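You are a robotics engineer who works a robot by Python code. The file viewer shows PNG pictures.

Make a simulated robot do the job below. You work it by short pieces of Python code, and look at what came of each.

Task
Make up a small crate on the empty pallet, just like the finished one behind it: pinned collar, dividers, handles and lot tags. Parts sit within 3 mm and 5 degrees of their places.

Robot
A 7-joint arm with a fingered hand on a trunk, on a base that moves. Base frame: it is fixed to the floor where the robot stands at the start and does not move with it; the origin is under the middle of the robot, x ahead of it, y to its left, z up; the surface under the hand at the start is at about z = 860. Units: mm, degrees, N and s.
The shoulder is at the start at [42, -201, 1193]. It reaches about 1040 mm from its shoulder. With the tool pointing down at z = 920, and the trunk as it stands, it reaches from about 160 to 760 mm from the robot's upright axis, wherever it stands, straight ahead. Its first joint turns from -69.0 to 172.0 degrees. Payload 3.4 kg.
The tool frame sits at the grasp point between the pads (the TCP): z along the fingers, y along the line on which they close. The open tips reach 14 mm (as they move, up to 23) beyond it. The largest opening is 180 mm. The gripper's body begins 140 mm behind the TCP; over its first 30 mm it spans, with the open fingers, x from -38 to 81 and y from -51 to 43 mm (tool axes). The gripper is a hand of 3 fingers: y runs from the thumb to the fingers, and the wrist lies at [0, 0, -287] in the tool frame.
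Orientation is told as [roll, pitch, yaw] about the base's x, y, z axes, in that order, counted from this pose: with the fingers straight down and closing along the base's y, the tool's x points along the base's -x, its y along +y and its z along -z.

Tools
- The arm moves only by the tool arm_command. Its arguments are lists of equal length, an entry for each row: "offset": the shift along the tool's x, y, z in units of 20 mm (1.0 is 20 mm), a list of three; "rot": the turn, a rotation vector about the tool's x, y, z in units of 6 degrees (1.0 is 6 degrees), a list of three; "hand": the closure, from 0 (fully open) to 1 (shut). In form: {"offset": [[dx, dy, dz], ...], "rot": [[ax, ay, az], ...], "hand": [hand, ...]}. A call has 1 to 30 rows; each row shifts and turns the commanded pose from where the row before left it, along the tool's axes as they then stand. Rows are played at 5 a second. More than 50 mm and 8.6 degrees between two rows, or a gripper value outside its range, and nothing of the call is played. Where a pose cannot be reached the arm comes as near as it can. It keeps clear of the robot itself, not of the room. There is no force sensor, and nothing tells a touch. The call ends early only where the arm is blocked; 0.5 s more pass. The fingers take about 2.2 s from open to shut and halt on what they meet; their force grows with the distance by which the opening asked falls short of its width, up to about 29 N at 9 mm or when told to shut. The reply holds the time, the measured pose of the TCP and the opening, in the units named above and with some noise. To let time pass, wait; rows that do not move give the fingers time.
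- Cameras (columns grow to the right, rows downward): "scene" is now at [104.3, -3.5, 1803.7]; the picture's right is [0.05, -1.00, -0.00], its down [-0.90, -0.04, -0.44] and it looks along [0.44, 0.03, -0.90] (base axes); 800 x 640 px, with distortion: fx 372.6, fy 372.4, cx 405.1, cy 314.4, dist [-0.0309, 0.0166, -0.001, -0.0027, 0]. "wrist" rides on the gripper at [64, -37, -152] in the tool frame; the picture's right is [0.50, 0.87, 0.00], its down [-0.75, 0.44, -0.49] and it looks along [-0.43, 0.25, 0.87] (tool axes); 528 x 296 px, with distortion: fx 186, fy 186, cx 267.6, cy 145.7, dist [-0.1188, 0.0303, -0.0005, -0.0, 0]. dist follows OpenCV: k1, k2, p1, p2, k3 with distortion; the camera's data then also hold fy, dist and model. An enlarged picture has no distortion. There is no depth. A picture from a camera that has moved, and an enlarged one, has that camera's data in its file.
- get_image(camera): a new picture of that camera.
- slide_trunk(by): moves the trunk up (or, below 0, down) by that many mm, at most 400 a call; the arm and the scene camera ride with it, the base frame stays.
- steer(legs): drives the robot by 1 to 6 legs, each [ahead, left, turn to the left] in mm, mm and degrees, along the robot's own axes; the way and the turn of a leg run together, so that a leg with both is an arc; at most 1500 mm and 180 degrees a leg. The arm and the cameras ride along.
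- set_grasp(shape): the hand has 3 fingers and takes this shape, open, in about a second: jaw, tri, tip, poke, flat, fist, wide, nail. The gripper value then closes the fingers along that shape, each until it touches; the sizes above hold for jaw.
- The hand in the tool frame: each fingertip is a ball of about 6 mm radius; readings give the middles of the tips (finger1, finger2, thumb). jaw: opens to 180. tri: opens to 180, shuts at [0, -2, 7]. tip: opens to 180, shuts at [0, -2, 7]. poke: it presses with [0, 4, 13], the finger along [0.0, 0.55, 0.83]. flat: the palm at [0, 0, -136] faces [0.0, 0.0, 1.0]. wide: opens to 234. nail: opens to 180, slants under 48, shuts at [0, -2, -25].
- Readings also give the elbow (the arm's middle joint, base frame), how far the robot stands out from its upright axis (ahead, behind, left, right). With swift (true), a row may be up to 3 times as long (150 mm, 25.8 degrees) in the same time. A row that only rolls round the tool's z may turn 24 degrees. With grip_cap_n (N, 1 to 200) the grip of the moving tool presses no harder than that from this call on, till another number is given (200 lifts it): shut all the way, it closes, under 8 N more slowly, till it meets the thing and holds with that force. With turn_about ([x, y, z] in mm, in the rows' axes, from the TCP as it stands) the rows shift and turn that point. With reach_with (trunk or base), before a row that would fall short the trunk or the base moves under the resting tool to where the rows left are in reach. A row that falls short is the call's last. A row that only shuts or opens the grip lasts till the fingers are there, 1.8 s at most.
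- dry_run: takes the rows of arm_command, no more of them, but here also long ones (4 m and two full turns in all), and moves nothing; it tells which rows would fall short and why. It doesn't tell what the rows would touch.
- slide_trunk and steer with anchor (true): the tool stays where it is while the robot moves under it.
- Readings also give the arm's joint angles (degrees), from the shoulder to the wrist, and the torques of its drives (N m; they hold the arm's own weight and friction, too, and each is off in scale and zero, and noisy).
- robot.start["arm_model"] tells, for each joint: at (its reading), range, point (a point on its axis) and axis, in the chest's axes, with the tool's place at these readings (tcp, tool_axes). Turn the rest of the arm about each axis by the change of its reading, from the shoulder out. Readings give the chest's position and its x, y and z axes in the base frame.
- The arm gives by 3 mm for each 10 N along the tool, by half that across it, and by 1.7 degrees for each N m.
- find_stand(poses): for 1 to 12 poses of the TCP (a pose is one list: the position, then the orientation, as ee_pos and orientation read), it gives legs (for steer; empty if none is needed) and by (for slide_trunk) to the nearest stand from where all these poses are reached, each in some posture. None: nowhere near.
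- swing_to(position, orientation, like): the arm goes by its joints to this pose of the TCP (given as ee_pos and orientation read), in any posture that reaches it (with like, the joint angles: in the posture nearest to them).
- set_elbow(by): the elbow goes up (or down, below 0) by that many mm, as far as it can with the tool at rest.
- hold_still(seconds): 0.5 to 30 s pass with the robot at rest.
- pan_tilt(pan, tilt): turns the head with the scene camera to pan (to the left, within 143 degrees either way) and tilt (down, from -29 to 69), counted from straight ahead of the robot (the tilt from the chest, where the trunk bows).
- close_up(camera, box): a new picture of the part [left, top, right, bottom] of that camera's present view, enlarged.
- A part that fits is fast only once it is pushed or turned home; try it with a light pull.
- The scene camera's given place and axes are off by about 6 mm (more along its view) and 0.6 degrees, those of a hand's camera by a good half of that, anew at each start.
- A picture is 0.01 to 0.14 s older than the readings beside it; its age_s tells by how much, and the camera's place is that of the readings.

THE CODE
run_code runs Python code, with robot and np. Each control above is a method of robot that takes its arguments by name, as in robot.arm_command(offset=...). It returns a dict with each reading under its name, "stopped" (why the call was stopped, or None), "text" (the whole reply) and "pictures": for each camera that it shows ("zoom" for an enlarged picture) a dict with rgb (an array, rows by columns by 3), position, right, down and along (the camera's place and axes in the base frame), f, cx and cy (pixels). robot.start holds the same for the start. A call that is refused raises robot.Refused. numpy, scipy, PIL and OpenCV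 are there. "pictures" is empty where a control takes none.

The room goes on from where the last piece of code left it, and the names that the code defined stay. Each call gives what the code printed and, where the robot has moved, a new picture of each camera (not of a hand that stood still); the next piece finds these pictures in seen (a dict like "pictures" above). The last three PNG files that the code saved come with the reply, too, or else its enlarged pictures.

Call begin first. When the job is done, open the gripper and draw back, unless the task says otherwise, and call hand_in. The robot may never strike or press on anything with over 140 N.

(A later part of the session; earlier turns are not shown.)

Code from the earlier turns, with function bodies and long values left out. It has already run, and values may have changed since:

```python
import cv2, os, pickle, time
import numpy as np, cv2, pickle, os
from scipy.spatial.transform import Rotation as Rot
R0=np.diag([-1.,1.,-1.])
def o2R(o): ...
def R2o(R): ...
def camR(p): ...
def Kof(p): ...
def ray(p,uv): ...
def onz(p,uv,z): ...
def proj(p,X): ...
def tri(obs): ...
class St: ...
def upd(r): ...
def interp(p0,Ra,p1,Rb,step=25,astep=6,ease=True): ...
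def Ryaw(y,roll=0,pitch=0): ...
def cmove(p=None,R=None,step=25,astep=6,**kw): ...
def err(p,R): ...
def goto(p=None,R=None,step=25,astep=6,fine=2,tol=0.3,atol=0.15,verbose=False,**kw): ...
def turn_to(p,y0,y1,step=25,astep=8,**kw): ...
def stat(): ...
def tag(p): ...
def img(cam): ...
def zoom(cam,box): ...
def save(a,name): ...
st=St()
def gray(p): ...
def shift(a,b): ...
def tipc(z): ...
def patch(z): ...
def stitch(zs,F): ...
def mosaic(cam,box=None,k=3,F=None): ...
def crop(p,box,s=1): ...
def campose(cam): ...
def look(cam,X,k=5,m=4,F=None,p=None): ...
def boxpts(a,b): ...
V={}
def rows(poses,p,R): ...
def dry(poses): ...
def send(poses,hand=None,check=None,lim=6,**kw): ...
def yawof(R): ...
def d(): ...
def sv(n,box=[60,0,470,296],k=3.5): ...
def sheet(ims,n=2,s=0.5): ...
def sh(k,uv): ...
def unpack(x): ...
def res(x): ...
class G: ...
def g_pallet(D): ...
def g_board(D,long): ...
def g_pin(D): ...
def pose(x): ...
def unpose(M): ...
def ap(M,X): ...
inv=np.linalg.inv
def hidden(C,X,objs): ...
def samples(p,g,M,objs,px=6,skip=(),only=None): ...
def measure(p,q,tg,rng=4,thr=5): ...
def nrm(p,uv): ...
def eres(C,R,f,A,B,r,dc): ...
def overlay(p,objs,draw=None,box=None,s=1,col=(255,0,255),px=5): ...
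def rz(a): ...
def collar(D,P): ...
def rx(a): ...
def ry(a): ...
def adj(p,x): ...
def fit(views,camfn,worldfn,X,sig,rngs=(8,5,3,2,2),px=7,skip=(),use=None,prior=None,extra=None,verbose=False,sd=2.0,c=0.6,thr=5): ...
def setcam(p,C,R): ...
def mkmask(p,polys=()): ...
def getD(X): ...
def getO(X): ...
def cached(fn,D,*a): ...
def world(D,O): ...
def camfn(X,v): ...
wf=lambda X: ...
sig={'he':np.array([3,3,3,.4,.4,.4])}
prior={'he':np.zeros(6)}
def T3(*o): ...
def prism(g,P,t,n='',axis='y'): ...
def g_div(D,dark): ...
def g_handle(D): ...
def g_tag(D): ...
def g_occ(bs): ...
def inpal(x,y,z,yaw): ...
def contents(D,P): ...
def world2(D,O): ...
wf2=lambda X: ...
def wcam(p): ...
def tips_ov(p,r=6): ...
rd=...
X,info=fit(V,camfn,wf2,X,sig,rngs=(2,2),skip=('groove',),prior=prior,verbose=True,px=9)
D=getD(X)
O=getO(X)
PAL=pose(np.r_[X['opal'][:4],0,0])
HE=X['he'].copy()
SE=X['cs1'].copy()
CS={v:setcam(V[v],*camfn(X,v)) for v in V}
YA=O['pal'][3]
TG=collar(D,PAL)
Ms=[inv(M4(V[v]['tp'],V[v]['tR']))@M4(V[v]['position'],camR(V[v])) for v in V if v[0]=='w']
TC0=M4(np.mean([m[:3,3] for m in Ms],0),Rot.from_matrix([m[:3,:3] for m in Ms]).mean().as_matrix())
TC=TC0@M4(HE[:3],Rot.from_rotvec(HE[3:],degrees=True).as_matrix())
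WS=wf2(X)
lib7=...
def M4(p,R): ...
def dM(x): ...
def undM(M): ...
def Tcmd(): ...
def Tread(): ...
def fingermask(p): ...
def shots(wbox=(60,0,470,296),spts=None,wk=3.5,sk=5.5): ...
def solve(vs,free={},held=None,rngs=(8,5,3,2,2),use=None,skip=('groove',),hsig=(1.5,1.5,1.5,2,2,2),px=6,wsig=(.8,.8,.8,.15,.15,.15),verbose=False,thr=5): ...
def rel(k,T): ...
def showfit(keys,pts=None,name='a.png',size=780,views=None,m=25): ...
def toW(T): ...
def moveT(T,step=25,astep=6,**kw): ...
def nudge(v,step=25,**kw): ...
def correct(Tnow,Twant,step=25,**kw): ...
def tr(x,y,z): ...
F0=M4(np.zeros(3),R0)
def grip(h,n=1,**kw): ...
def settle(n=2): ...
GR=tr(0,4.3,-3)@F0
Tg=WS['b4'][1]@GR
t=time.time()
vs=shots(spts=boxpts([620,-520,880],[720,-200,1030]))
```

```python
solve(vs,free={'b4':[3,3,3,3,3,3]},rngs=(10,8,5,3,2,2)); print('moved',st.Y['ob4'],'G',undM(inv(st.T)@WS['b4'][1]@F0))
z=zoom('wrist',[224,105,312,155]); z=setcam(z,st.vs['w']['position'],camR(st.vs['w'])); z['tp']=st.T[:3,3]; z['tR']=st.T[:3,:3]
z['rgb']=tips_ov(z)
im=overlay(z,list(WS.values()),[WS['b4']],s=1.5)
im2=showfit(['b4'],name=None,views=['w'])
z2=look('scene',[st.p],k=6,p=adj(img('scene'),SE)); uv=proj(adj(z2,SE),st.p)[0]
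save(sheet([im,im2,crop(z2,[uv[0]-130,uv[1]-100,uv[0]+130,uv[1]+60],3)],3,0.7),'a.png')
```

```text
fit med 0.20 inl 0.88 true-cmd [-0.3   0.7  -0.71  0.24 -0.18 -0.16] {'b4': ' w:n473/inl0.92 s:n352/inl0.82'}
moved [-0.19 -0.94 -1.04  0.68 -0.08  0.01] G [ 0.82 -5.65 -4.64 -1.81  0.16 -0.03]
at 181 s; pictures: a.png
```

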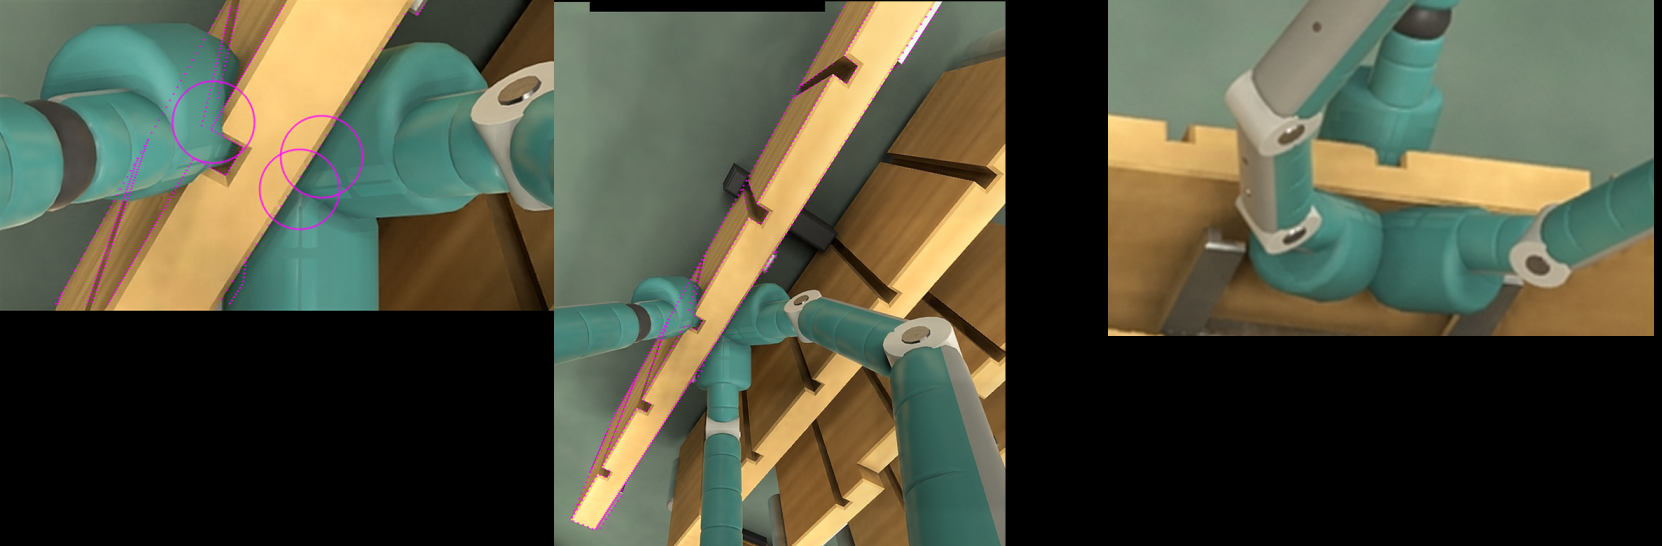

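```python
st.G=inv(st.T)@WS['b4'][1]
nudge([0,0,40],step=5); settle(); stat(); print(st.r['fingertips'])
def around(k,m=0):
    return ap(st.B@Tread()@st.G,WS[k][0].E.reshape(-1,3))
def obs(held=None,free={},scene=True,spts=None,wbox=(60,0,470,296),**kw):
    if scene and spts is None: spts=around(held) if held else np.concatenate([ap(WS[k][1],WS[k][0].E.reshape(-1,3)) for k in free])
    vs=shots(wbox,ap(inv(st.B),spts) if scene else None); st.raw=vs
    solve(vs,free,held,**kw)
    if held: print('  G',undM(st.G@F0))
obs('b4',rngs=(10,8,5,3,2,2))
nudge([0,0,100],step=15); settle(); stat(); print(st.r['fingertips'])
obs('b4',rngs=(10,8,5,3,2,2)); showfit(['b4']);
```

```text
pos [ 690.6 -367.1 1002.1] ori [-0.4, -0.1, 83.9] meas-cmd [-0.15  1.23  0.67] w 13.5 J [110.2, 42.3, -109.6, 50.8, -75.6, 90.7, 12.7] T [32.74, -3.37, 12.76, -2.2, 1.09, -0.18, -0.05]
[[3.0, 5.0, 4.2], [-2.5, 4.9, 5.2], [0.2, -11.1, 6.2]]
fit med 0.22 inl 0.89 true-cmd [ 0.31  1.35  0.54  0.23 -0.07 -0.16] {'b4': ' w:n465/inl0.95 s:n458/inl0.88'}
  G [ 0.84 -5.83 -4.68 -2.37  0.15 -0.05]
pos [ 689.6 -369.2 1101.5] ori [-0.4, 0.2, 83.9] meas-cmd [-1.15 -0.87  0.07] w 13.5 J [117.0, 38.5, -108.2, 43.3, -75.7, 100.3, 9.3] T [32.65, -4.29, 10.78, -2.2, 1.09, -0.18, -0.07]
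[[3.0, 5.0, 4.2], [-2.5, 4.9, 5.2], [0.2, -11.1, 6.2]]
fit med 0.18 inl 0.89 true-cmd [-0.76 -0.52  0.4  -0.13 -0.03 -0.16] {'b4': ' w:n465/inl0.94 s:n514/inl0.77'}
  G [ 0.85 -5.89 -4.77 -2.57  0.15 -0.06]
at 187 s; pictures: scene, wrist, a.png
```

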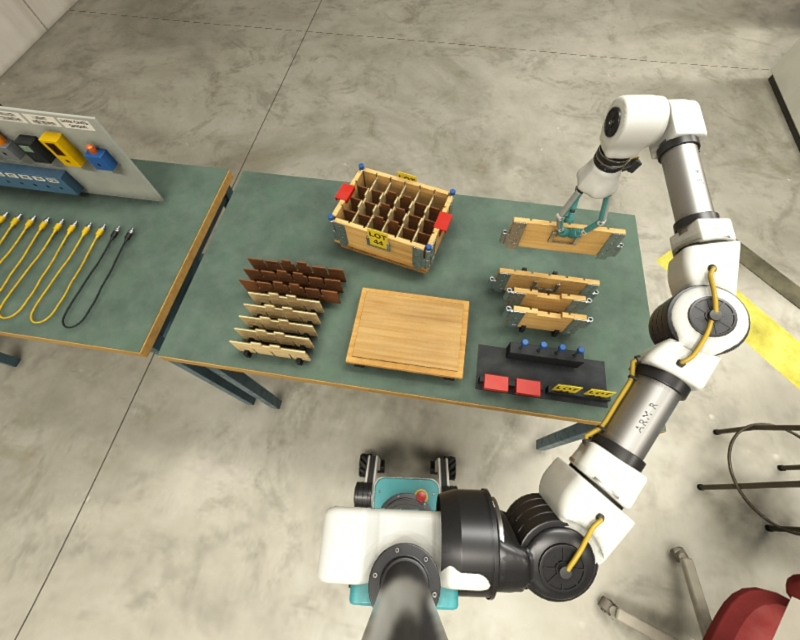

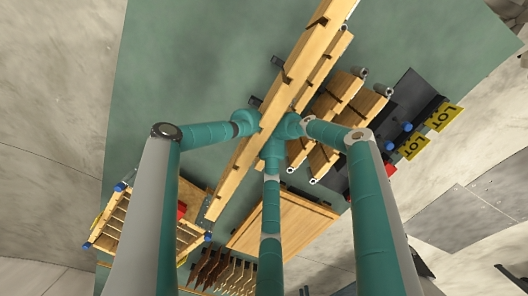

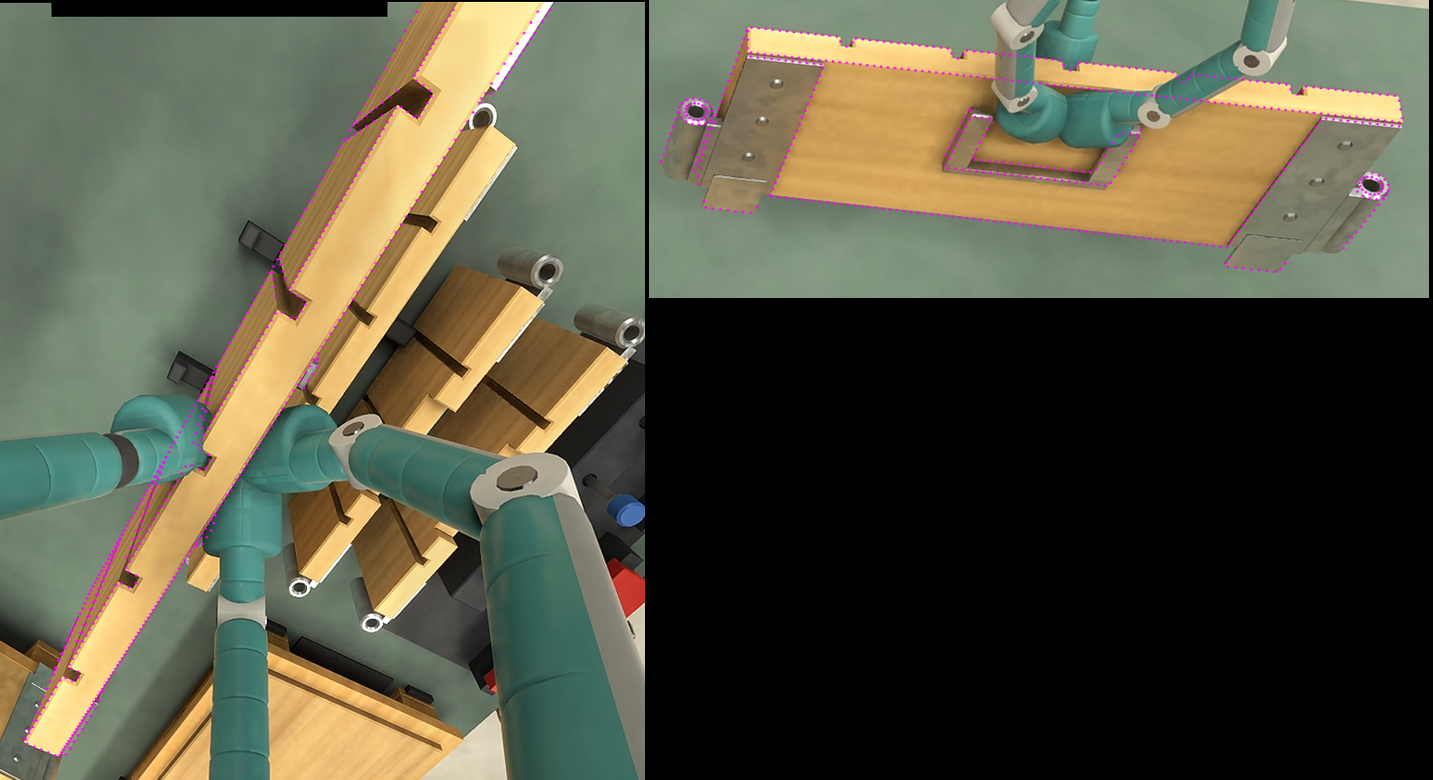

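```python
cmove([520,-250,1110],Ryaw(83.74),step=20)
turn_to([460,-60,1110],83.74,173.74,step=20,astep=6); turn_to([480,-10,1100],173.74,263.74,step=20,astep=6); stat()
def partto(Tp,step=25,**kw): return moveT(Tp@inv(st.G),step,**kw)
partto(TG['F']@tr(0,2.5,70),step=15); partto(TG['F']@tr(0,2.5,25),step=10); settle(); stat()
palpts=ap(PAL,boxpts([-115,-155,-10],[115,155,10]))
obs('b4',spts=np.r_[palpts,around('b4')]); print(rel('b4',TG['F'])); showfit(['b4','pal']);
```

```text
pos [ 479.5   -9.2 1100.3] ori [0.3, 0.1, -96.6] meas-cmd [-0.5  0.8  0.3] w 13.4 J [111.8, 25.9, -84.1, 92.5, -73.6, 102.6, -104.2] T [28.91, 0.55, 15.32, -2.27, 1.09, -0.24, -0.04]
pos [ 604.4   -7.4 1016.5] ori [-2.2, 0.0, -96.5] meas-cmd [0.11 0.21 0.84] w 13.4 J [104.6, 19.1, -89.6, 68.7, -80.6, 98.3, -123.2] T [33.92, 0.26, 15.18, -1.25, 1.2, -0.06, -0.02]
fit med 0.20 inl 0.91 true-cmd [-0.35  0.24  1.37  0.1  -0.33 -0.21] {'b4': ' w:n478/inl0.95 s:n408/inl0.91'}
  G [ 0.82 -6.1  -4.59 -3.59  0.04 -0.03]
[-0.19  1.88 26.17  1.33  0.03 -0.24]
at 203 s; pictures: scene, wrist, a.png
```

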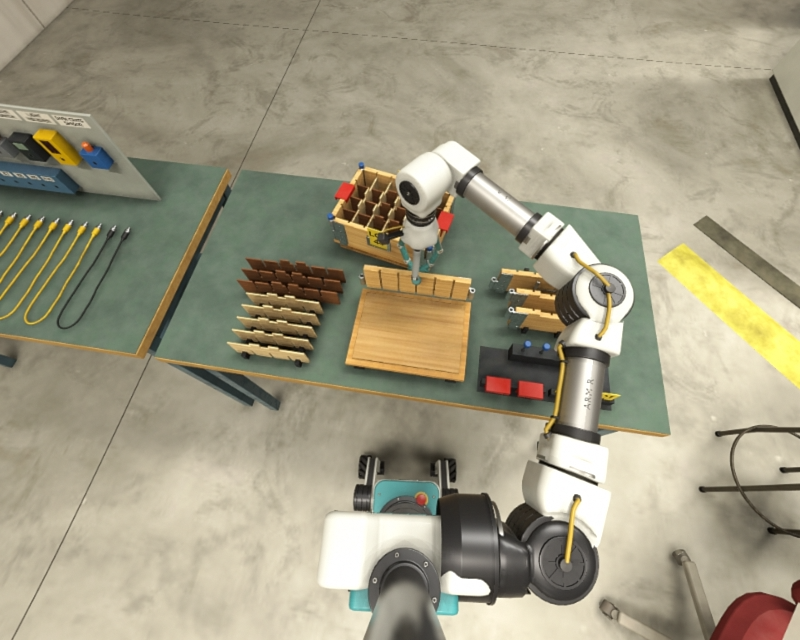

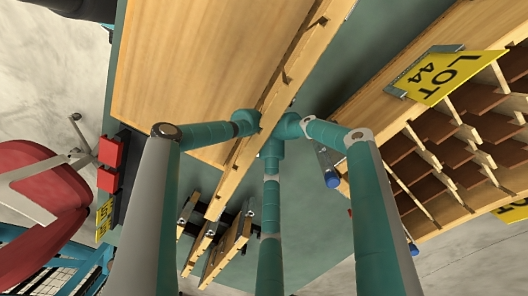

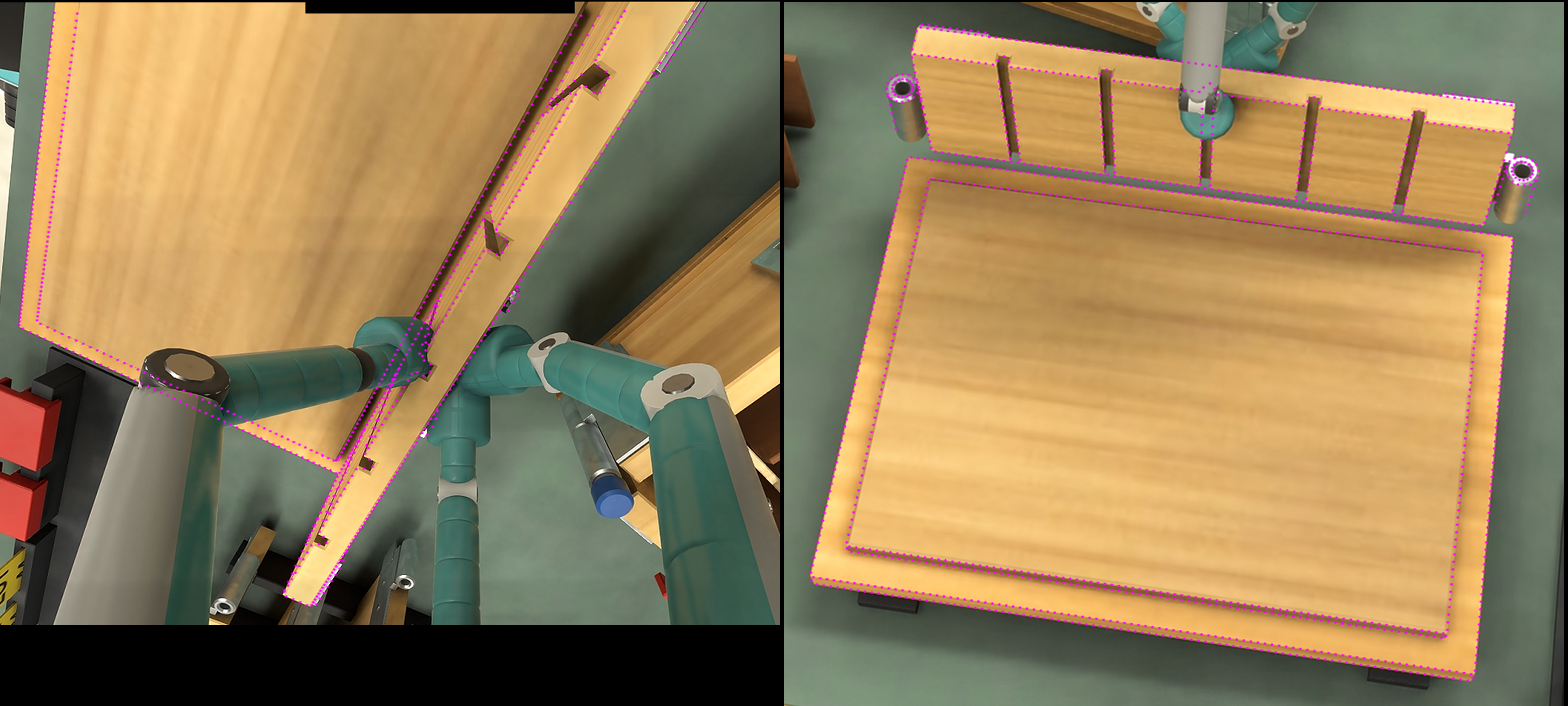

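```python
def relb(k,T,h=90):
    """pose of part bottom relative to target bottom"""
    return undM(inv(T@tr(0,0,-h))@WS[k][1]@tr(0,0,-h))
correct(WS['b4'][1],TG['F']@tr(0,2,12),step=5); nudge([0,0,-9],step=3); settle(); stat()
obs('b4',spts=np.r_[palpts,around('b4')]); print('top',rel('b4',TG['F']),'bot',relb('b4',TG['F']))
```

```text
pos [603.3  -7.2 991.8] ori [-3.9, -0.2, -96.1] meas-cmd [-0.95  0.57 -0.54] w 13.4 J [102.5, 18.8, -90.2, 67.9, -80.9, 97.5, -124.4] T [34.29, 0.58, 14.97, -1.48, 1.19, -0.15, 0.01]
fit med 0.22 inl 0.91 true-cmd [-0.44  0.92  0.56  0.04 -0.04  0.05] {'b4': ' w:n481/inl0.94 s:n330/inl0.86'}
  G [ 0.85 -6.07 -4.5  -3.54  0.02 -0.03]
top [-0.66  1.85  2.11 -0.33 -0.11  0.27] bot [-0.5   1.34  2.12 -0.33 -0.11  0.27]
at 207 s; pictures: scene, wrist, 547_zoom.png, 549_zoom.png, 550_zoom.png
```

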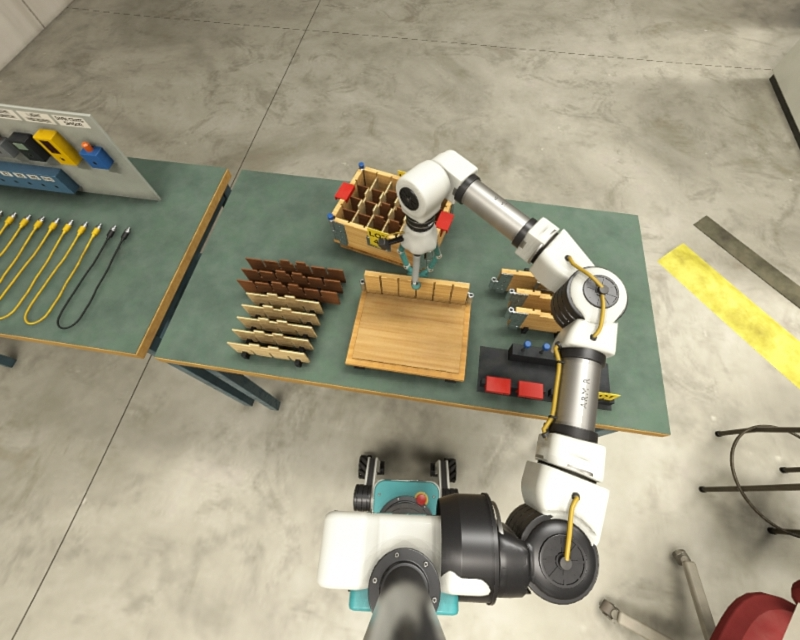

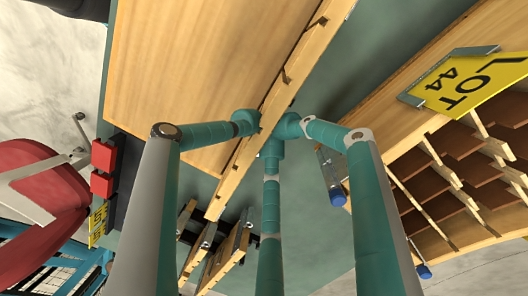

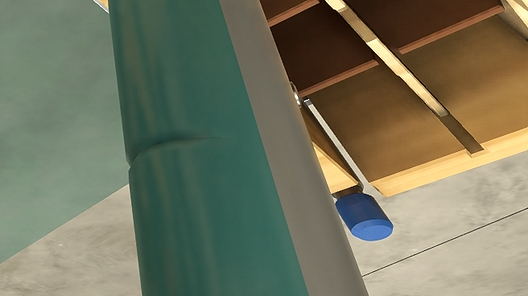

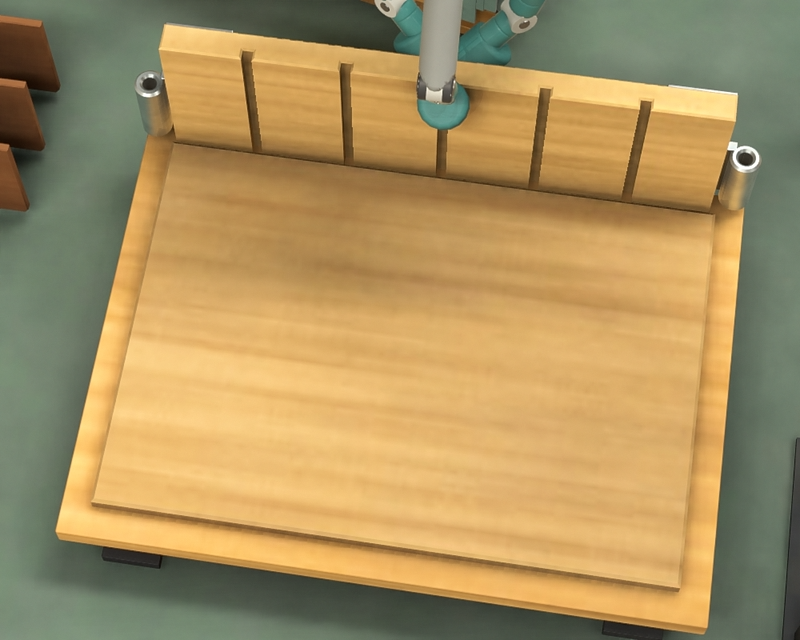

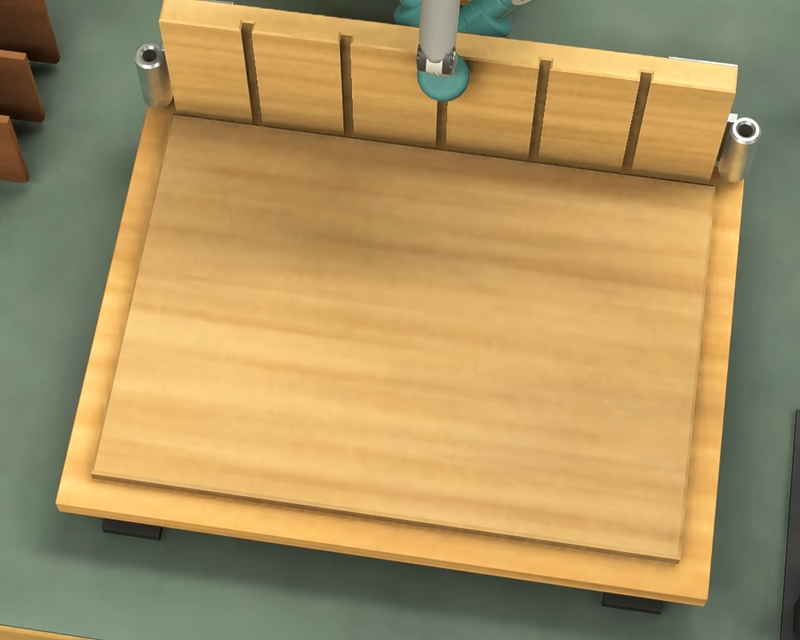

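```python
def tiny(): save(np.zeros((8,8,3),np.uint8),'a.png')
def bobs(k,T,held=True):
    if held: obs(k,spts=np.r_[palpts,around(k)],rngs=(6,4,3,2,2))
    else: obs(None,free={k:[1.5]*6},spts=np.r_[palpts,ap(WS[k][1],WS[k][0].E.reshape(-1,3))],rngs=(8,6,4,3,2,2))
    print('  top',rel(k,T),'bot',relb(k,T))
correct(WS['b4'][1],TG['F']@tr(0,-0.1,1.5),step=1); settle(); bobs('b4',TG['F'])
tiny()
```

```text
fit med 0.22 inl 0.90 true-cmd [-0.23  1.12  0.29  0.05 -0.16 -0.19] {'b4': ' w:n479/inl0.93 s:n316/inl0.85'}
  G [ 0.82 -6.06 -4.41 -3.57  0.05 -0.04]
  top [-0.22  0.08  1.14  0.14  0.05 -0.23] bot [-0.3   0.31  1.14  0.14  0.05 -0.23]
at 209 s; pictures: scene, wrist, a.png
```

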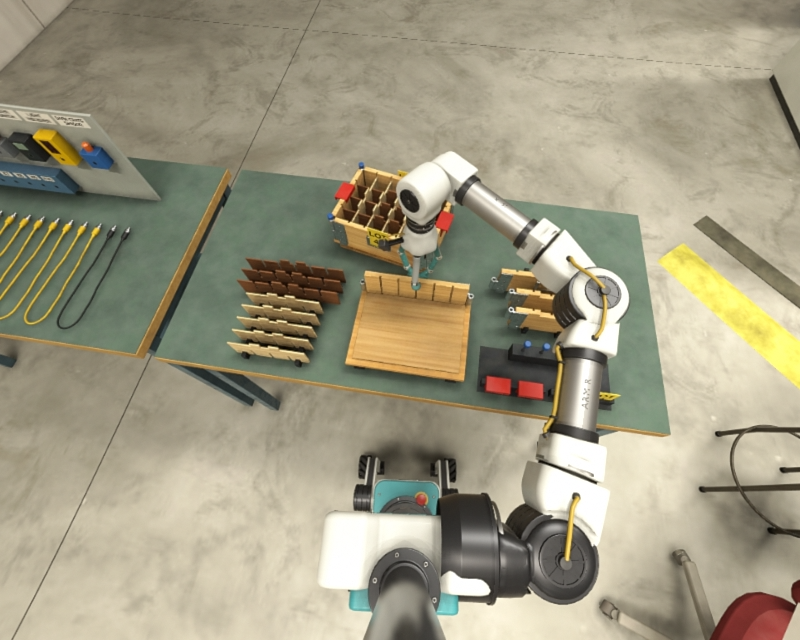

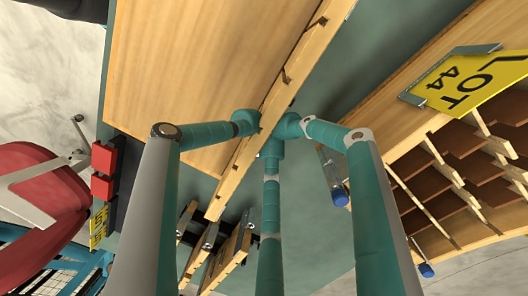

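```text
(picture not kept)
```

```python
correct(WS['b4'][1],TG['F']@pose([0,-0.1,-2.5,-0.08,0.14,0.05]),step=1); settle(); stat(); bobs('b4',TG['F'])
tiny()
```

```text
pos [602.3  -7.5 990.5] ori [-3.5, 0.0, -96.5] meas-cmd [0.23 0.92 2.37] w 13.5 J [102.4, 19.3, -90.2, 68.9, -81.2, 96.9, -123.4] T [32.19, -0.28, 12.97, -1.1, 0.98, 0.02, -0.03]
fit med 0.24 inl 0.89 true-cmd [-0.24  1.24  2.31  0.07 -0.14 -0.34] {'b4': ' w:n376/inl0.94 s:n312/inl0.87'}
  G [ 0.84 -6.02 -4.52 -3.48  0.05 -0.08]
  top [-0.16 -0.06 -0.38  0.02  0.06 -0.19] bot [-0.25 -0.03 -0.38  0.02  0.06 -0.19]
at 211 s; pictures: scene, wrist, a.png
```

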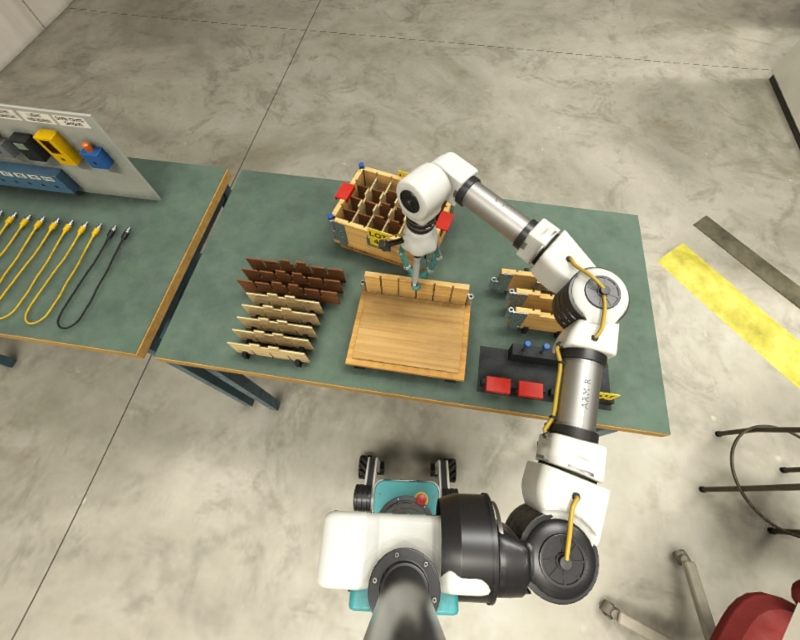

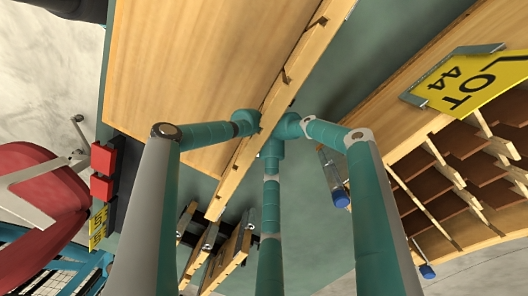

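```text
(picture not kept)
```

```python
nudge([0,0,1.0])
for h in [0.95,0.91,0.87,0.82,0.77]:
    w,f=grip(h,2); print(h,w,f.tolist())
nudge([0,0,40],step=8); settle()
bobs('b4',TG['F'],held=False); showfit(['b4'],size=600);
```

```text
0.95 12.8 [[3.9, 5.4, 5.2], [-2.5, 4.9, 5.2], [0.0, -11.9, 6.5]]
0.91 16.3 [[12.7, 6.8, 6.5], [-13.5, 7.6, 8.0], [0.6, -15.4, 7.8]]
0.87 24.3 [[15.8, 9.0, 7.1], [-16.4, 8.9, 7.4], [-0.5, -18.3, 7.2]]
0.82 31.9 [[19.2, 10.8, 8.0], [-19.9, 11.9, 8.1], [0.4, -23.2, 8.4]]
0.77 39.5 [[23.3, 12.8, 8.0], [-23.8, 13.6, 8.3], [-0.4, -27.0, 7.8]]
fit med 0.21 inl 0.88 true-cmd [-0.18  1.06  2.09  0.06 -0.16 -0.33] {'b4': ' w:n423/inl0.91 s:n323/inl0.87'}
  top [-0.18  0.2  -0.3   0.06  0.03  0.02] bot [-0.23  0.3  -0.3   0.06  0.03  0.02]
at 219 s; pictures: scene, wrist, a.png
```

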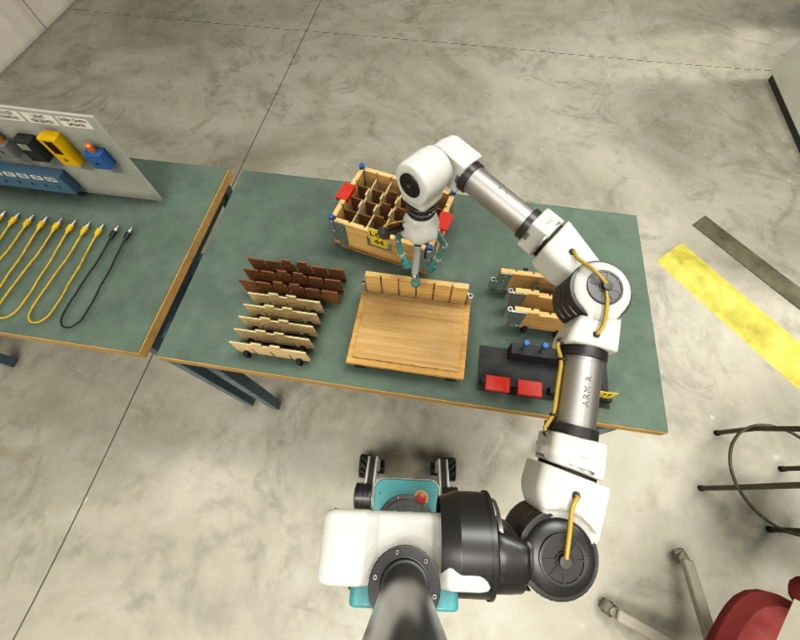

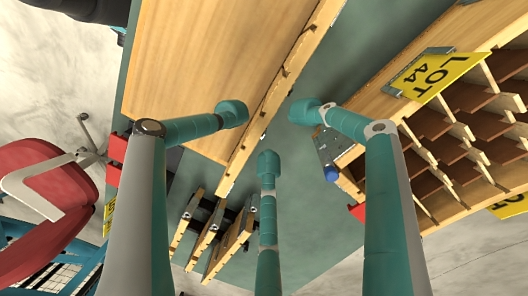

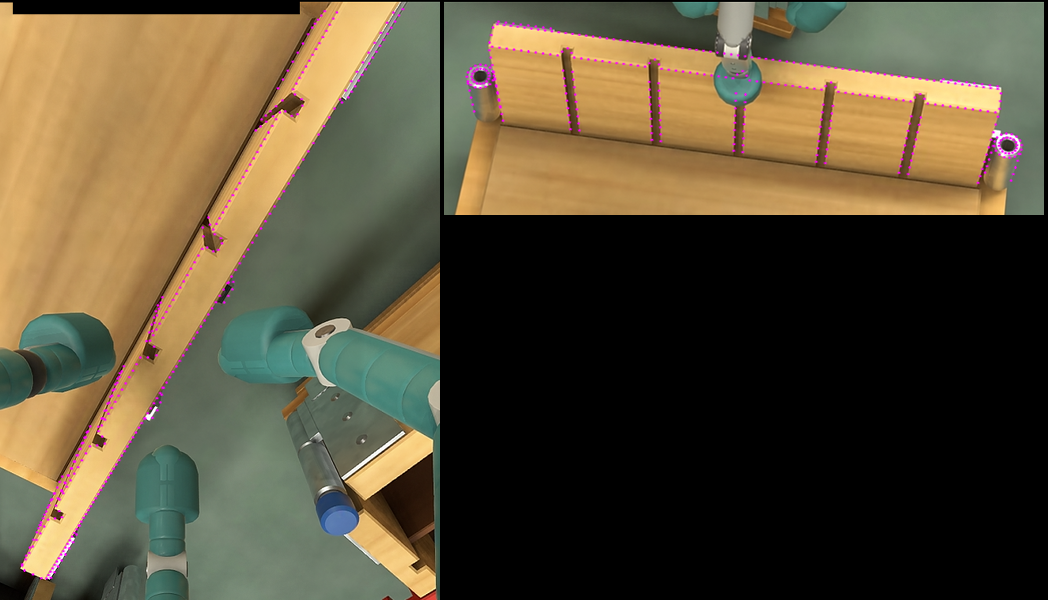

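```python
def curyaw():
    y=R2o(st.B[:3,:3]@st.cR)[2]
    j7=st.r['joint angles'][6]
    c=[y-360,y,y+360]; return min(c,key=lambda a:abs((150-a)-j7-0))
def travel(p,yaw,step=25,astep=7):
    """world position p, vertical tool, sweeping yaw properly"""
    y0=curyaw(); hb=np.degrees(np.arctan2(st.B[1,0],st.B[0,0]))
    if np.degrees(np.arccos(np.clip(-st.cR[2,2],-1,1)))>0.05: cmove(None,Ryaw(y0-hb),astep=3)
    turn_to(ap(inv(st.B),p),y0-hb,yaw-hb,step=step,astep=astep)
def approach(k,GR,h,hover=40,scene=False):
    Tg=WS[k][1]@GR; grip(h)
    moveT(tr(0,0,hover)@Tg); settle()
    obs(None,{k:[1,1,.5,.5,.5,.5]},scene=scene,rngs=(7,5,3,2,2)); print('  part moved',st.Y['o'+k])
    Tg=WS[k][1]@GR; return Tg
def closeon(k,hs,**kw):
    for h in hs:
        grip(h,**kw); w,f=grip(h,2)
    print('closed',w,f.tolist())
nudge([0,0,30]); travel([600,-200,1065],173.74); travel([635,-362,1050],83.74)
GR=tr(0,5.2,-3)@F0
Tg=approach('b3',GR,0.78)
correct(st.T,Tg,step=10); settle(); stat()
closeon('b3',[0.84,0.88,0.92,1.0])
st.G=pose([0.5,-5.7,-4.6,0,-1.8,0])@F0
nudge([0,0,40],step=5); settle()
obs('b3',rngs=(12,8,5,3,2,2),hsig=(2,2,2,3,3,3)); showfit(['b3'],size=600);
```

```text
fit med 0.24 inl 0.89 true-cmd [-0.35  1.48  0.36  0.02 -0.13 -0.22] {'b3': ' w:n480/inl0.97'}
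  part moved [ 0.    0.03  0.01  0.2  -0.04 -0.  ]
pos [ 633.5 -362.2  961.5] ori [0.2, 0.0, 83.4] meas-cmd [-1.21  1.4  -0.33] w 38.3 J [102.7, 52.3, -96.4, 68.2, -85.4, 92.7, 22.2] T [28.55, -1.91, 13.5, -1.25, 0.86, -0.02, -0.05]
closed 13.2 [[3.6, 3.6, 5.4], [-4.8, 3.8, 5.2], [0.4, -12.8, 6.4]]
fit med 0.23 inl 0.89 true-cmd [-0.35  0.46  0.03 -0.01  0.14 -0.42] {'b3': ' w:n466/inl0.94 s:n455/inl0.85'}
  G [-1.79 -6.2  -3.66 -1.34  0.57  0.7 ]
at 242 s; pictures: scene, wrist, a.png
```

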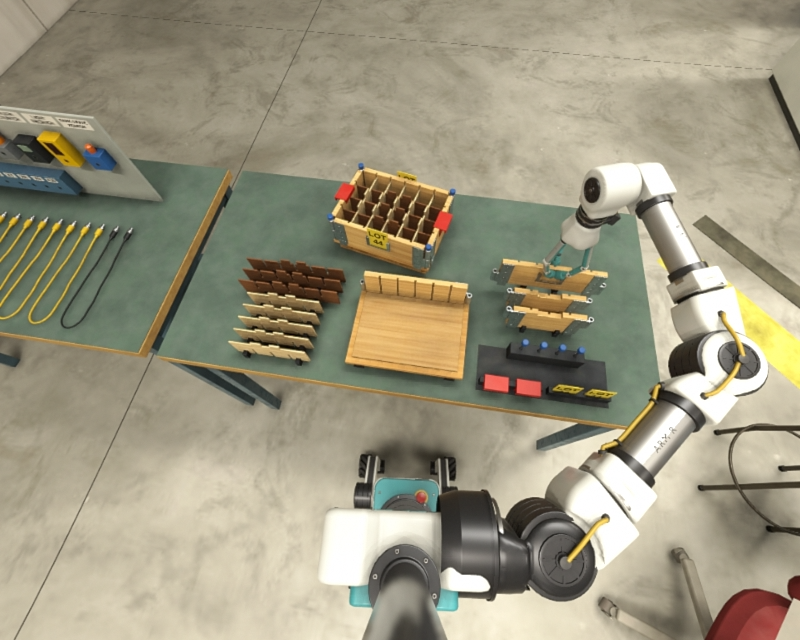

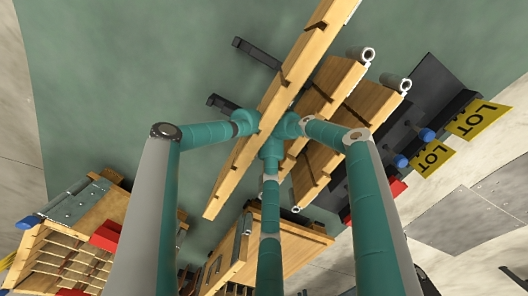

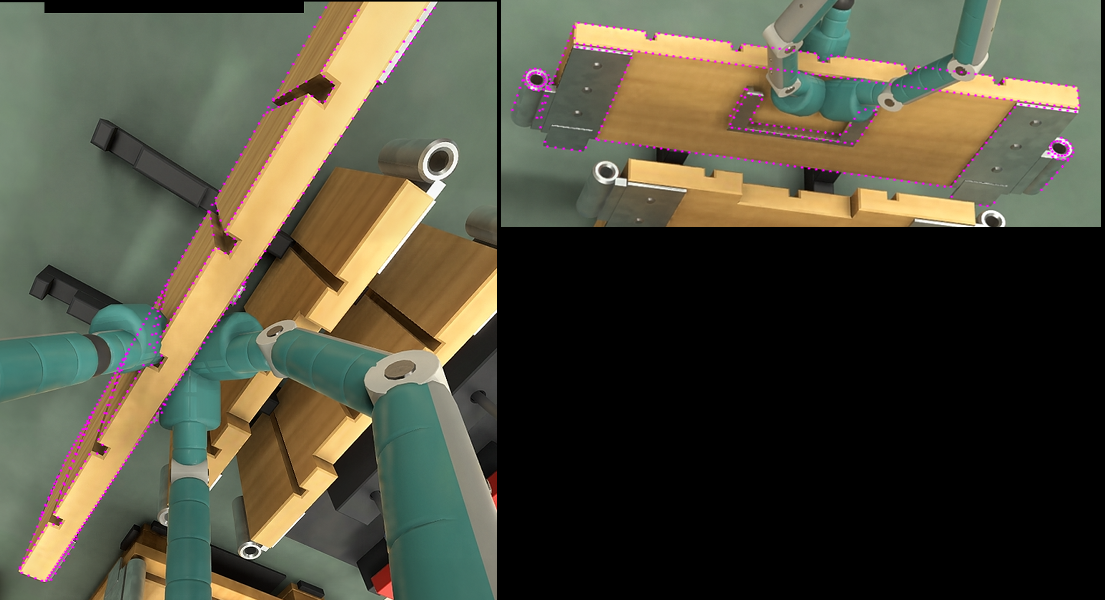

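```python
nudge([0,0,90],step=15)
cmove([480,-330,1090],None,step=20); cmove([395,-50,1080],None,step=20)
T=TG['N']; k='b3'
partto(T@tr(0,2.5,60),step=15); partto(T@tr(0,2.5,25),step=10); settle(); stat(); bobs(k,T)
correct(WS[k][1],T@tr(0,2,12),step=5); nudge([0,0,-8.5],step=3); settle(); bobs(k,T)
showfit([k,'pal'],size=600);
```

```text
pos [ 383.6   17.  1016.5] ori [-1.3, -0.9, 84.2] meas-cmd [ 0.84  1.27 -0.36] w 12.9 J [108.1, 25.7, -89.5, 112.6, -77.1, 90.6, 93.0] T [26.83, -0.11, 14.87, -2.49, 1.03, -0.15, -0.03]
fit med 0.30 inl 0.84 true-cmd [ 0.84  1.43 -0.42  0.15 -0.11 -0.38] {'b3': ' w:n417/inl0.74 s:n380/inl0.80'}
  G [-1.65 -6.68 -2.66 -2.07  0.26  1.32]
  top [ 1.33  1.31 23.6   0.65 -0.48 -0.99] bot [ 2.09  2.32 23.61  0.65 -0.48 -0.99]
fit med 0.32 inl 0.85 true-cmd [ 1.27  1.91 -0.39 -0.1  -0.2  -0.48] {'b3': ' w:n428/inl0.73 s:n369/inl0.79'}
  G [-1.68 -6.77 -2.69 -1.9   0.3   1.31]
  top [ 0.55  1.53  3.58 -0.29  0.28 -0.1 ] bot [ 0.12  1.08  3.58 -0.29  0.28 -0.1 ]
at 259 s; pictures: scene, wrist, a.png
```

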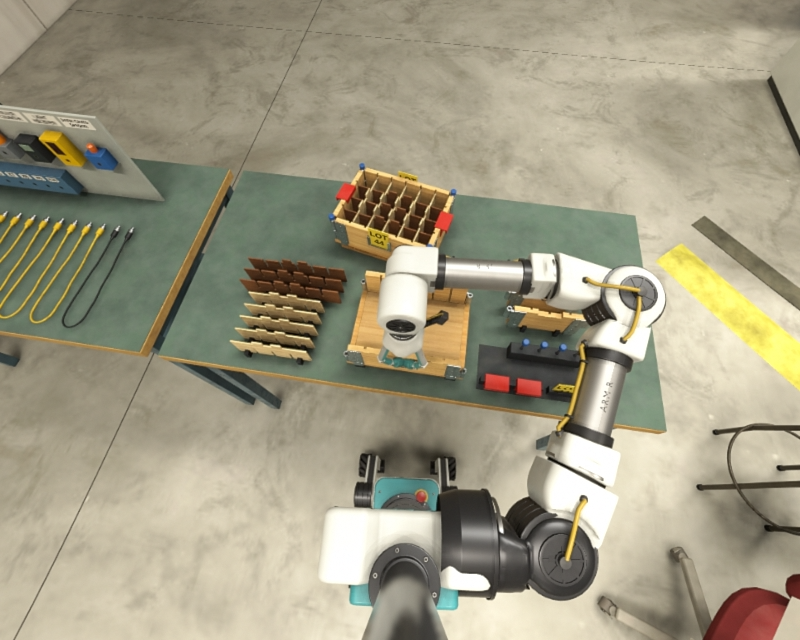

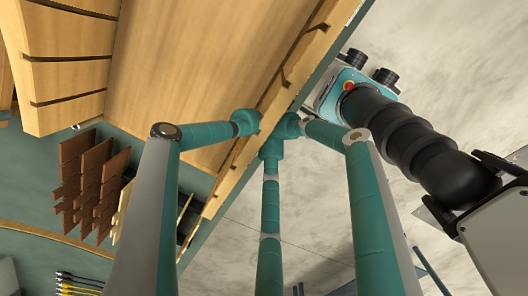

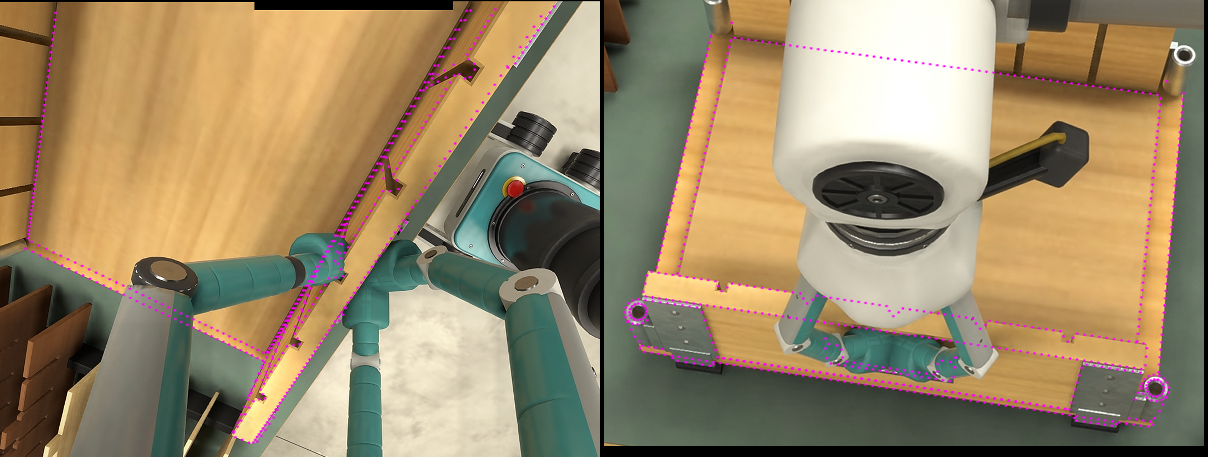

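```python
lib8=r'''
solve1=solve1 if 'solve1' in globals() else solve
def objscore(views,g,M,objs,skip=('groove',)):
    tot=0;n=0
    for p in views.values():
        idx,uv,tg=samples(p,g,M,objs,px=5,skip=skip)
        if not len(uv): continue
        u2,ok=measure(p,uv,tg,2,5); dd=np.linalg.norm(u2-uv,axis=1)
        tot+=(ok*np.exp(-.5*(dd/.6)**2)).sum(); n+=len(uv)
    return tot/max(n,1)
def search(k,sig,n=14,spread=None,verbose=False,skip=('groove',)):
    g,M0=WS[k]; vs=st.vs; sig=np.array(sig,float); spread=sig*.6 if spread is None else np.array(spread,float)
    P=ap(M0,g.E.reshape(-1,3)); c=P.mean(0); rad=np.linalg.norm(P-c,axis=1).max()
    near={j:WS[j] for j in WS if j!=k and (j=='occ' or np.linalg.norm(WS[j][1][:3,3]-c)<rad+150)}
    cf=lambda Y,v:(vs[v]['position'],camR(vs[v]))
    def wf(Y): return dict(near,**{k:(g,M0@dM(Y['h']))})
    rs=np.random.RandomState(1); out=[]
    for i in range(n):
        x0=np.zeros(6) if i<2 else rs.randn(6)*spread
        try: Y,info=fit(vs,cf,wf,{'h':x0},{'h':sig},rngs=(4,3,2,2) if i==0 else (9,6,4,2,2),prior={'h':np.zeros(6)},use=lambda j:j==k,skip=skip,px=7)
        except Exception as e: continue
        out.append((objscore(vs,g,M0@dM(Y['h']),list(wf(Y).values()),skip),Y['h']))
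        out.sort(key=lambda a:-a[0])
        if i>=5 and out[0][0]>.6 and sum(np.abs(o[1]-out[0][1]).max()<.4 for o in out)>=3: break
    if verbose:
        for o in out: print('   ',round(o[0],3),o[1])
    st.score=out[0][0]
    return out[0][1]
def solve(vs,free={},held=None,rngs=(8,5,3,2),hsig=(2,2,2,2,2,2),verbose=False,use=None,nstart=14,skip=('groove',),**kw):
    import io,contextlib
    mov=list(free)+([held] if held else []); old={k:WS[k][1].copy() for k in mov}
    with contextlib.redirect_stdout(io.StringIO()):
        Y1=solve1(vs,{},None,rngs=rngs,use=lambda k:k not in mov and (use is None or use(k)),px=9,skip=skip,**kw) if not held else None
        if held:
            WS[held]=(WS[held][0],st.B@Tread()@st.G)
            Y1=solve1(vs,{},None,rngs=rngs,use=lambda k:k not in mov and (use is None or use(k)),px=9,skip=skip,**kw)
            WS[held]=(WS[held][0],st.T@st.G)
    sc={}
    for k in mov:
        x=search(k,hsig if k==held else free[k],n=nstart,verbose=verbose,skip=skip); WS[k]=(WS[k][0],WS[k][1]@dM(x)); sc[k]=round(st.score,2)
        if k==held: st.G=st.G@dM(x)
    st.Y0={k:v for k,v in Y1.items()}
    Y=solve1(vs,free,held,rngs=(2,2),hsig=hsig,use=use,px=7,skip=skip,**kw); st.Y0=None
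    for k in free: st.Y['o'+k]=undM(inv(old[k])@WS[k][1])
    st.sc=sc
    if sc: print('  score',sc)
    return st.Y
'''
src=lib7[lib7.index('def solve('):lib7.index('def rel(')].replace('def solve(','def solve1(').replace("    Y,info=fit(vs,cf,wf,Y,sg,rngs=rngs,px=px,","    pr={k:np.zeros(6) for k in Y}\n    if getattr(st,'Y0',None): Y.update(st.Y0)\n    Y,info=fit(vs,cf,wf,Y,sg,prior=pr,rngs=rngs,px=px,")
lib8=src+lib8; open('lib8.py','w').write(lib8); exec(lib8); st.Y0=None
t=time.time(); solve(st.raw,{},'b3',verbose=True); print(time.time()-t)
print('G',undM(st.G@F0),'top',rel(k,T),'bot',relb(k,T)); showfit([k],size=780);
```

```text
0.633 [ 0.22  0.49  0.49  0.49  0.3  -0.35]
    0.625 [ 0.23  0.47  0.6   0.47  0.35 -0.34]
    0.618 [ 0.24  0.49  0.46  0.66  0.32 -0.35]
    0.568 [ 0.26  0.47  0.74 -1.6   0.52 -0.28]
    0.51 [-0.04  0.07 -0.2  -0.04 -0.07 -0.  ]
    0.508 [-0.03  0.05 -0.2  -0.04 -0.07 -0.  ]
    0.484 [-0.28 -0.16 -0.61  0.1  -0.33  0.07]
    0.456 [ 0.46  0.95  1.46  0.51  1.06 -0.62]
    0.456 [ 0.3   0.06 -0.61  1.35 -0.15 -0.05]
    0.406 [-0.24  0.16 -0.25  1.8  -0.65  0.22]
    0.329 [ 0.55  0.19  0.95  0.59  1.24 -0.99]
    0.31 [ 0.5  -0.02  1.42 -0.21  0.81 -1.08]
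    0.233 [-1.05  2.3  -1.51 -0.98 -1.79  2.  ]
fit med 0.26 inl 0.86 true-cmd [ 1.28  1.92 -0.38 -0.1  -0.2  -0.48] {'b3': ' w:n424/inl0.92 s:n315/inl0.67'}
  score {'b3': np.float64(0.63)}
3.1032540798187256
G [-1.9  -6.32 -3.26 -2.4   0.6   1.66] top [ 0.77  1.99  4.14  0.2   0.58 -0.45] bot [-0.14  2.31  4.15  0.2   0.58 -0.45]
at 259 s; pictures: a.png
```

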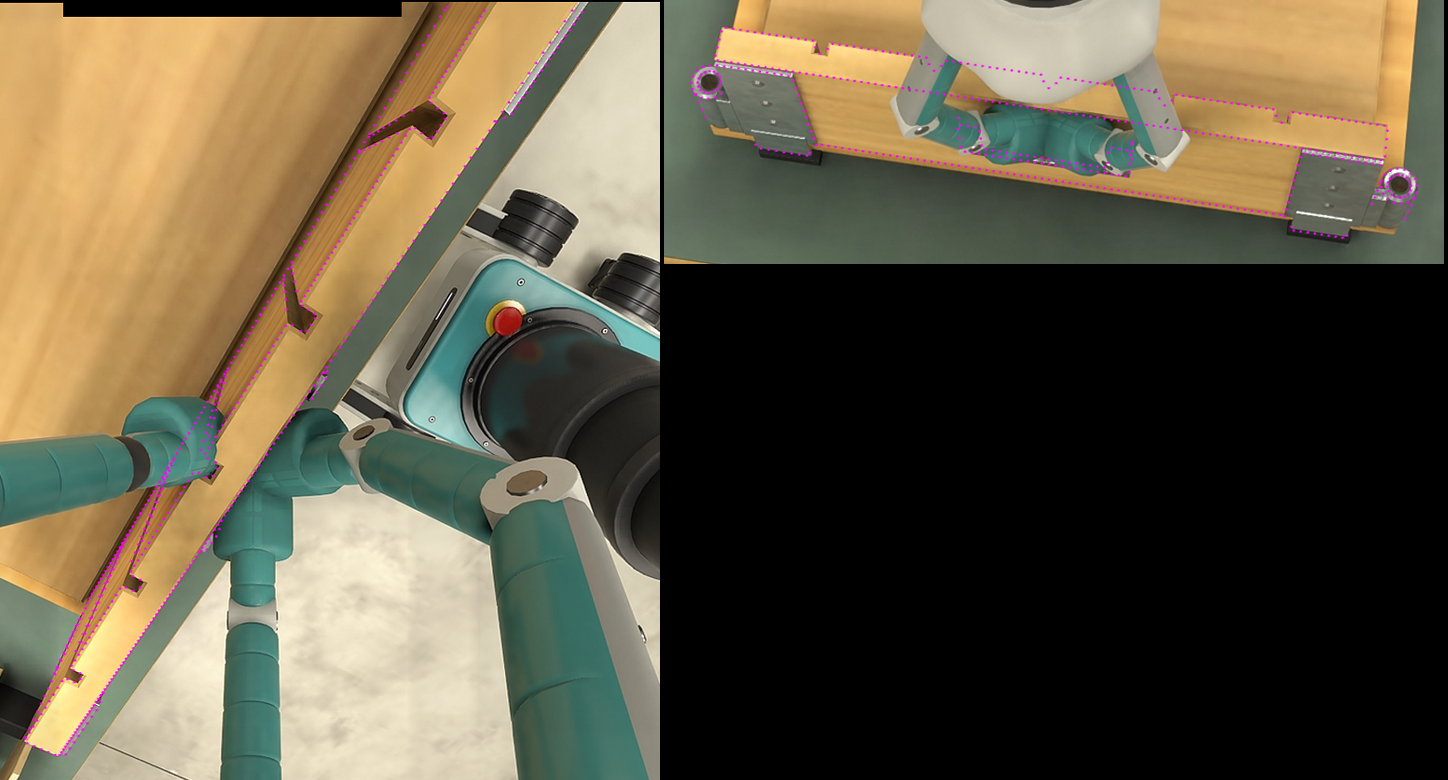

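```python
def bobs(k,T,held=True,**kw):
    big=ap(PAL,boxpts([-115,-200,-10],[200,200,10]))
    if held: obs(k,spts=np.r_[big,around(k)],**kw)
    else: obs(None,free={k:[1.5]*6},spts=np.r_[big,ap(WS[k][1],WS[k][0].E.reshape(-1,3))],**kw)
    print('  top',rel(k,T),'bot',relb(k,T))
correct(WS[k][1],T@tr(0,-0.3,1.8),step=1); settle(); bobs(k,T)
tiny()
```

```text
fit med 0.24 inl 0.88 true-cmd [ 0.42  1.61 -0.57 -0.04 -0.21 -0.44] {'b3': ' w:n424/inl0.97 s:n323/inl0.82'}
  score {'b3': np.float64(0.72)}
  G [-1.92 -6.35 -3.41 -2.41  0.73  1.65]
  top [-0.39  0.48  1.74  0.    0.07  0.05] bot [-0.51  0.49  1.74  0.    0.07  0.05]
at 261 s; pictures: scene, wrist, a.png
```

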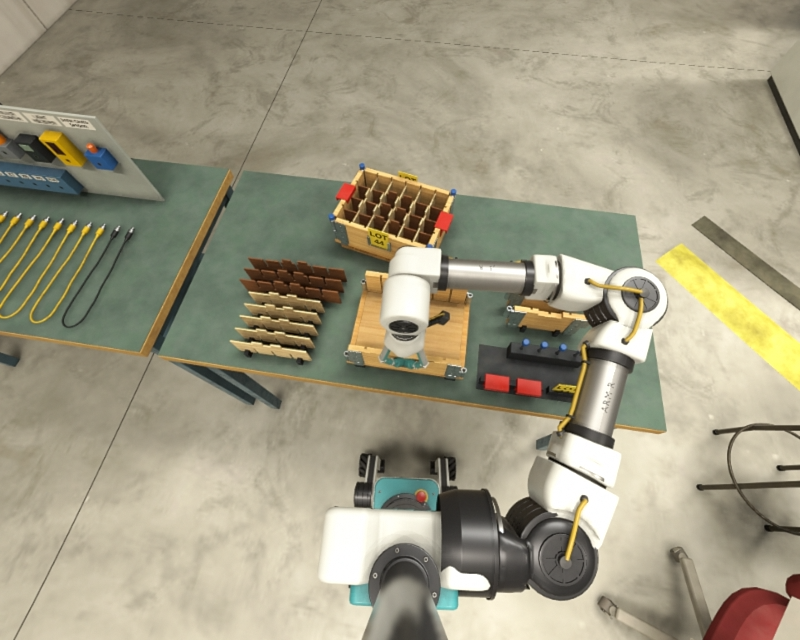

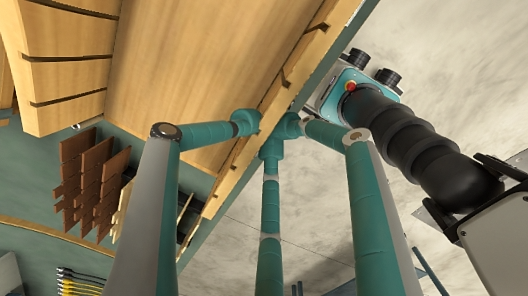

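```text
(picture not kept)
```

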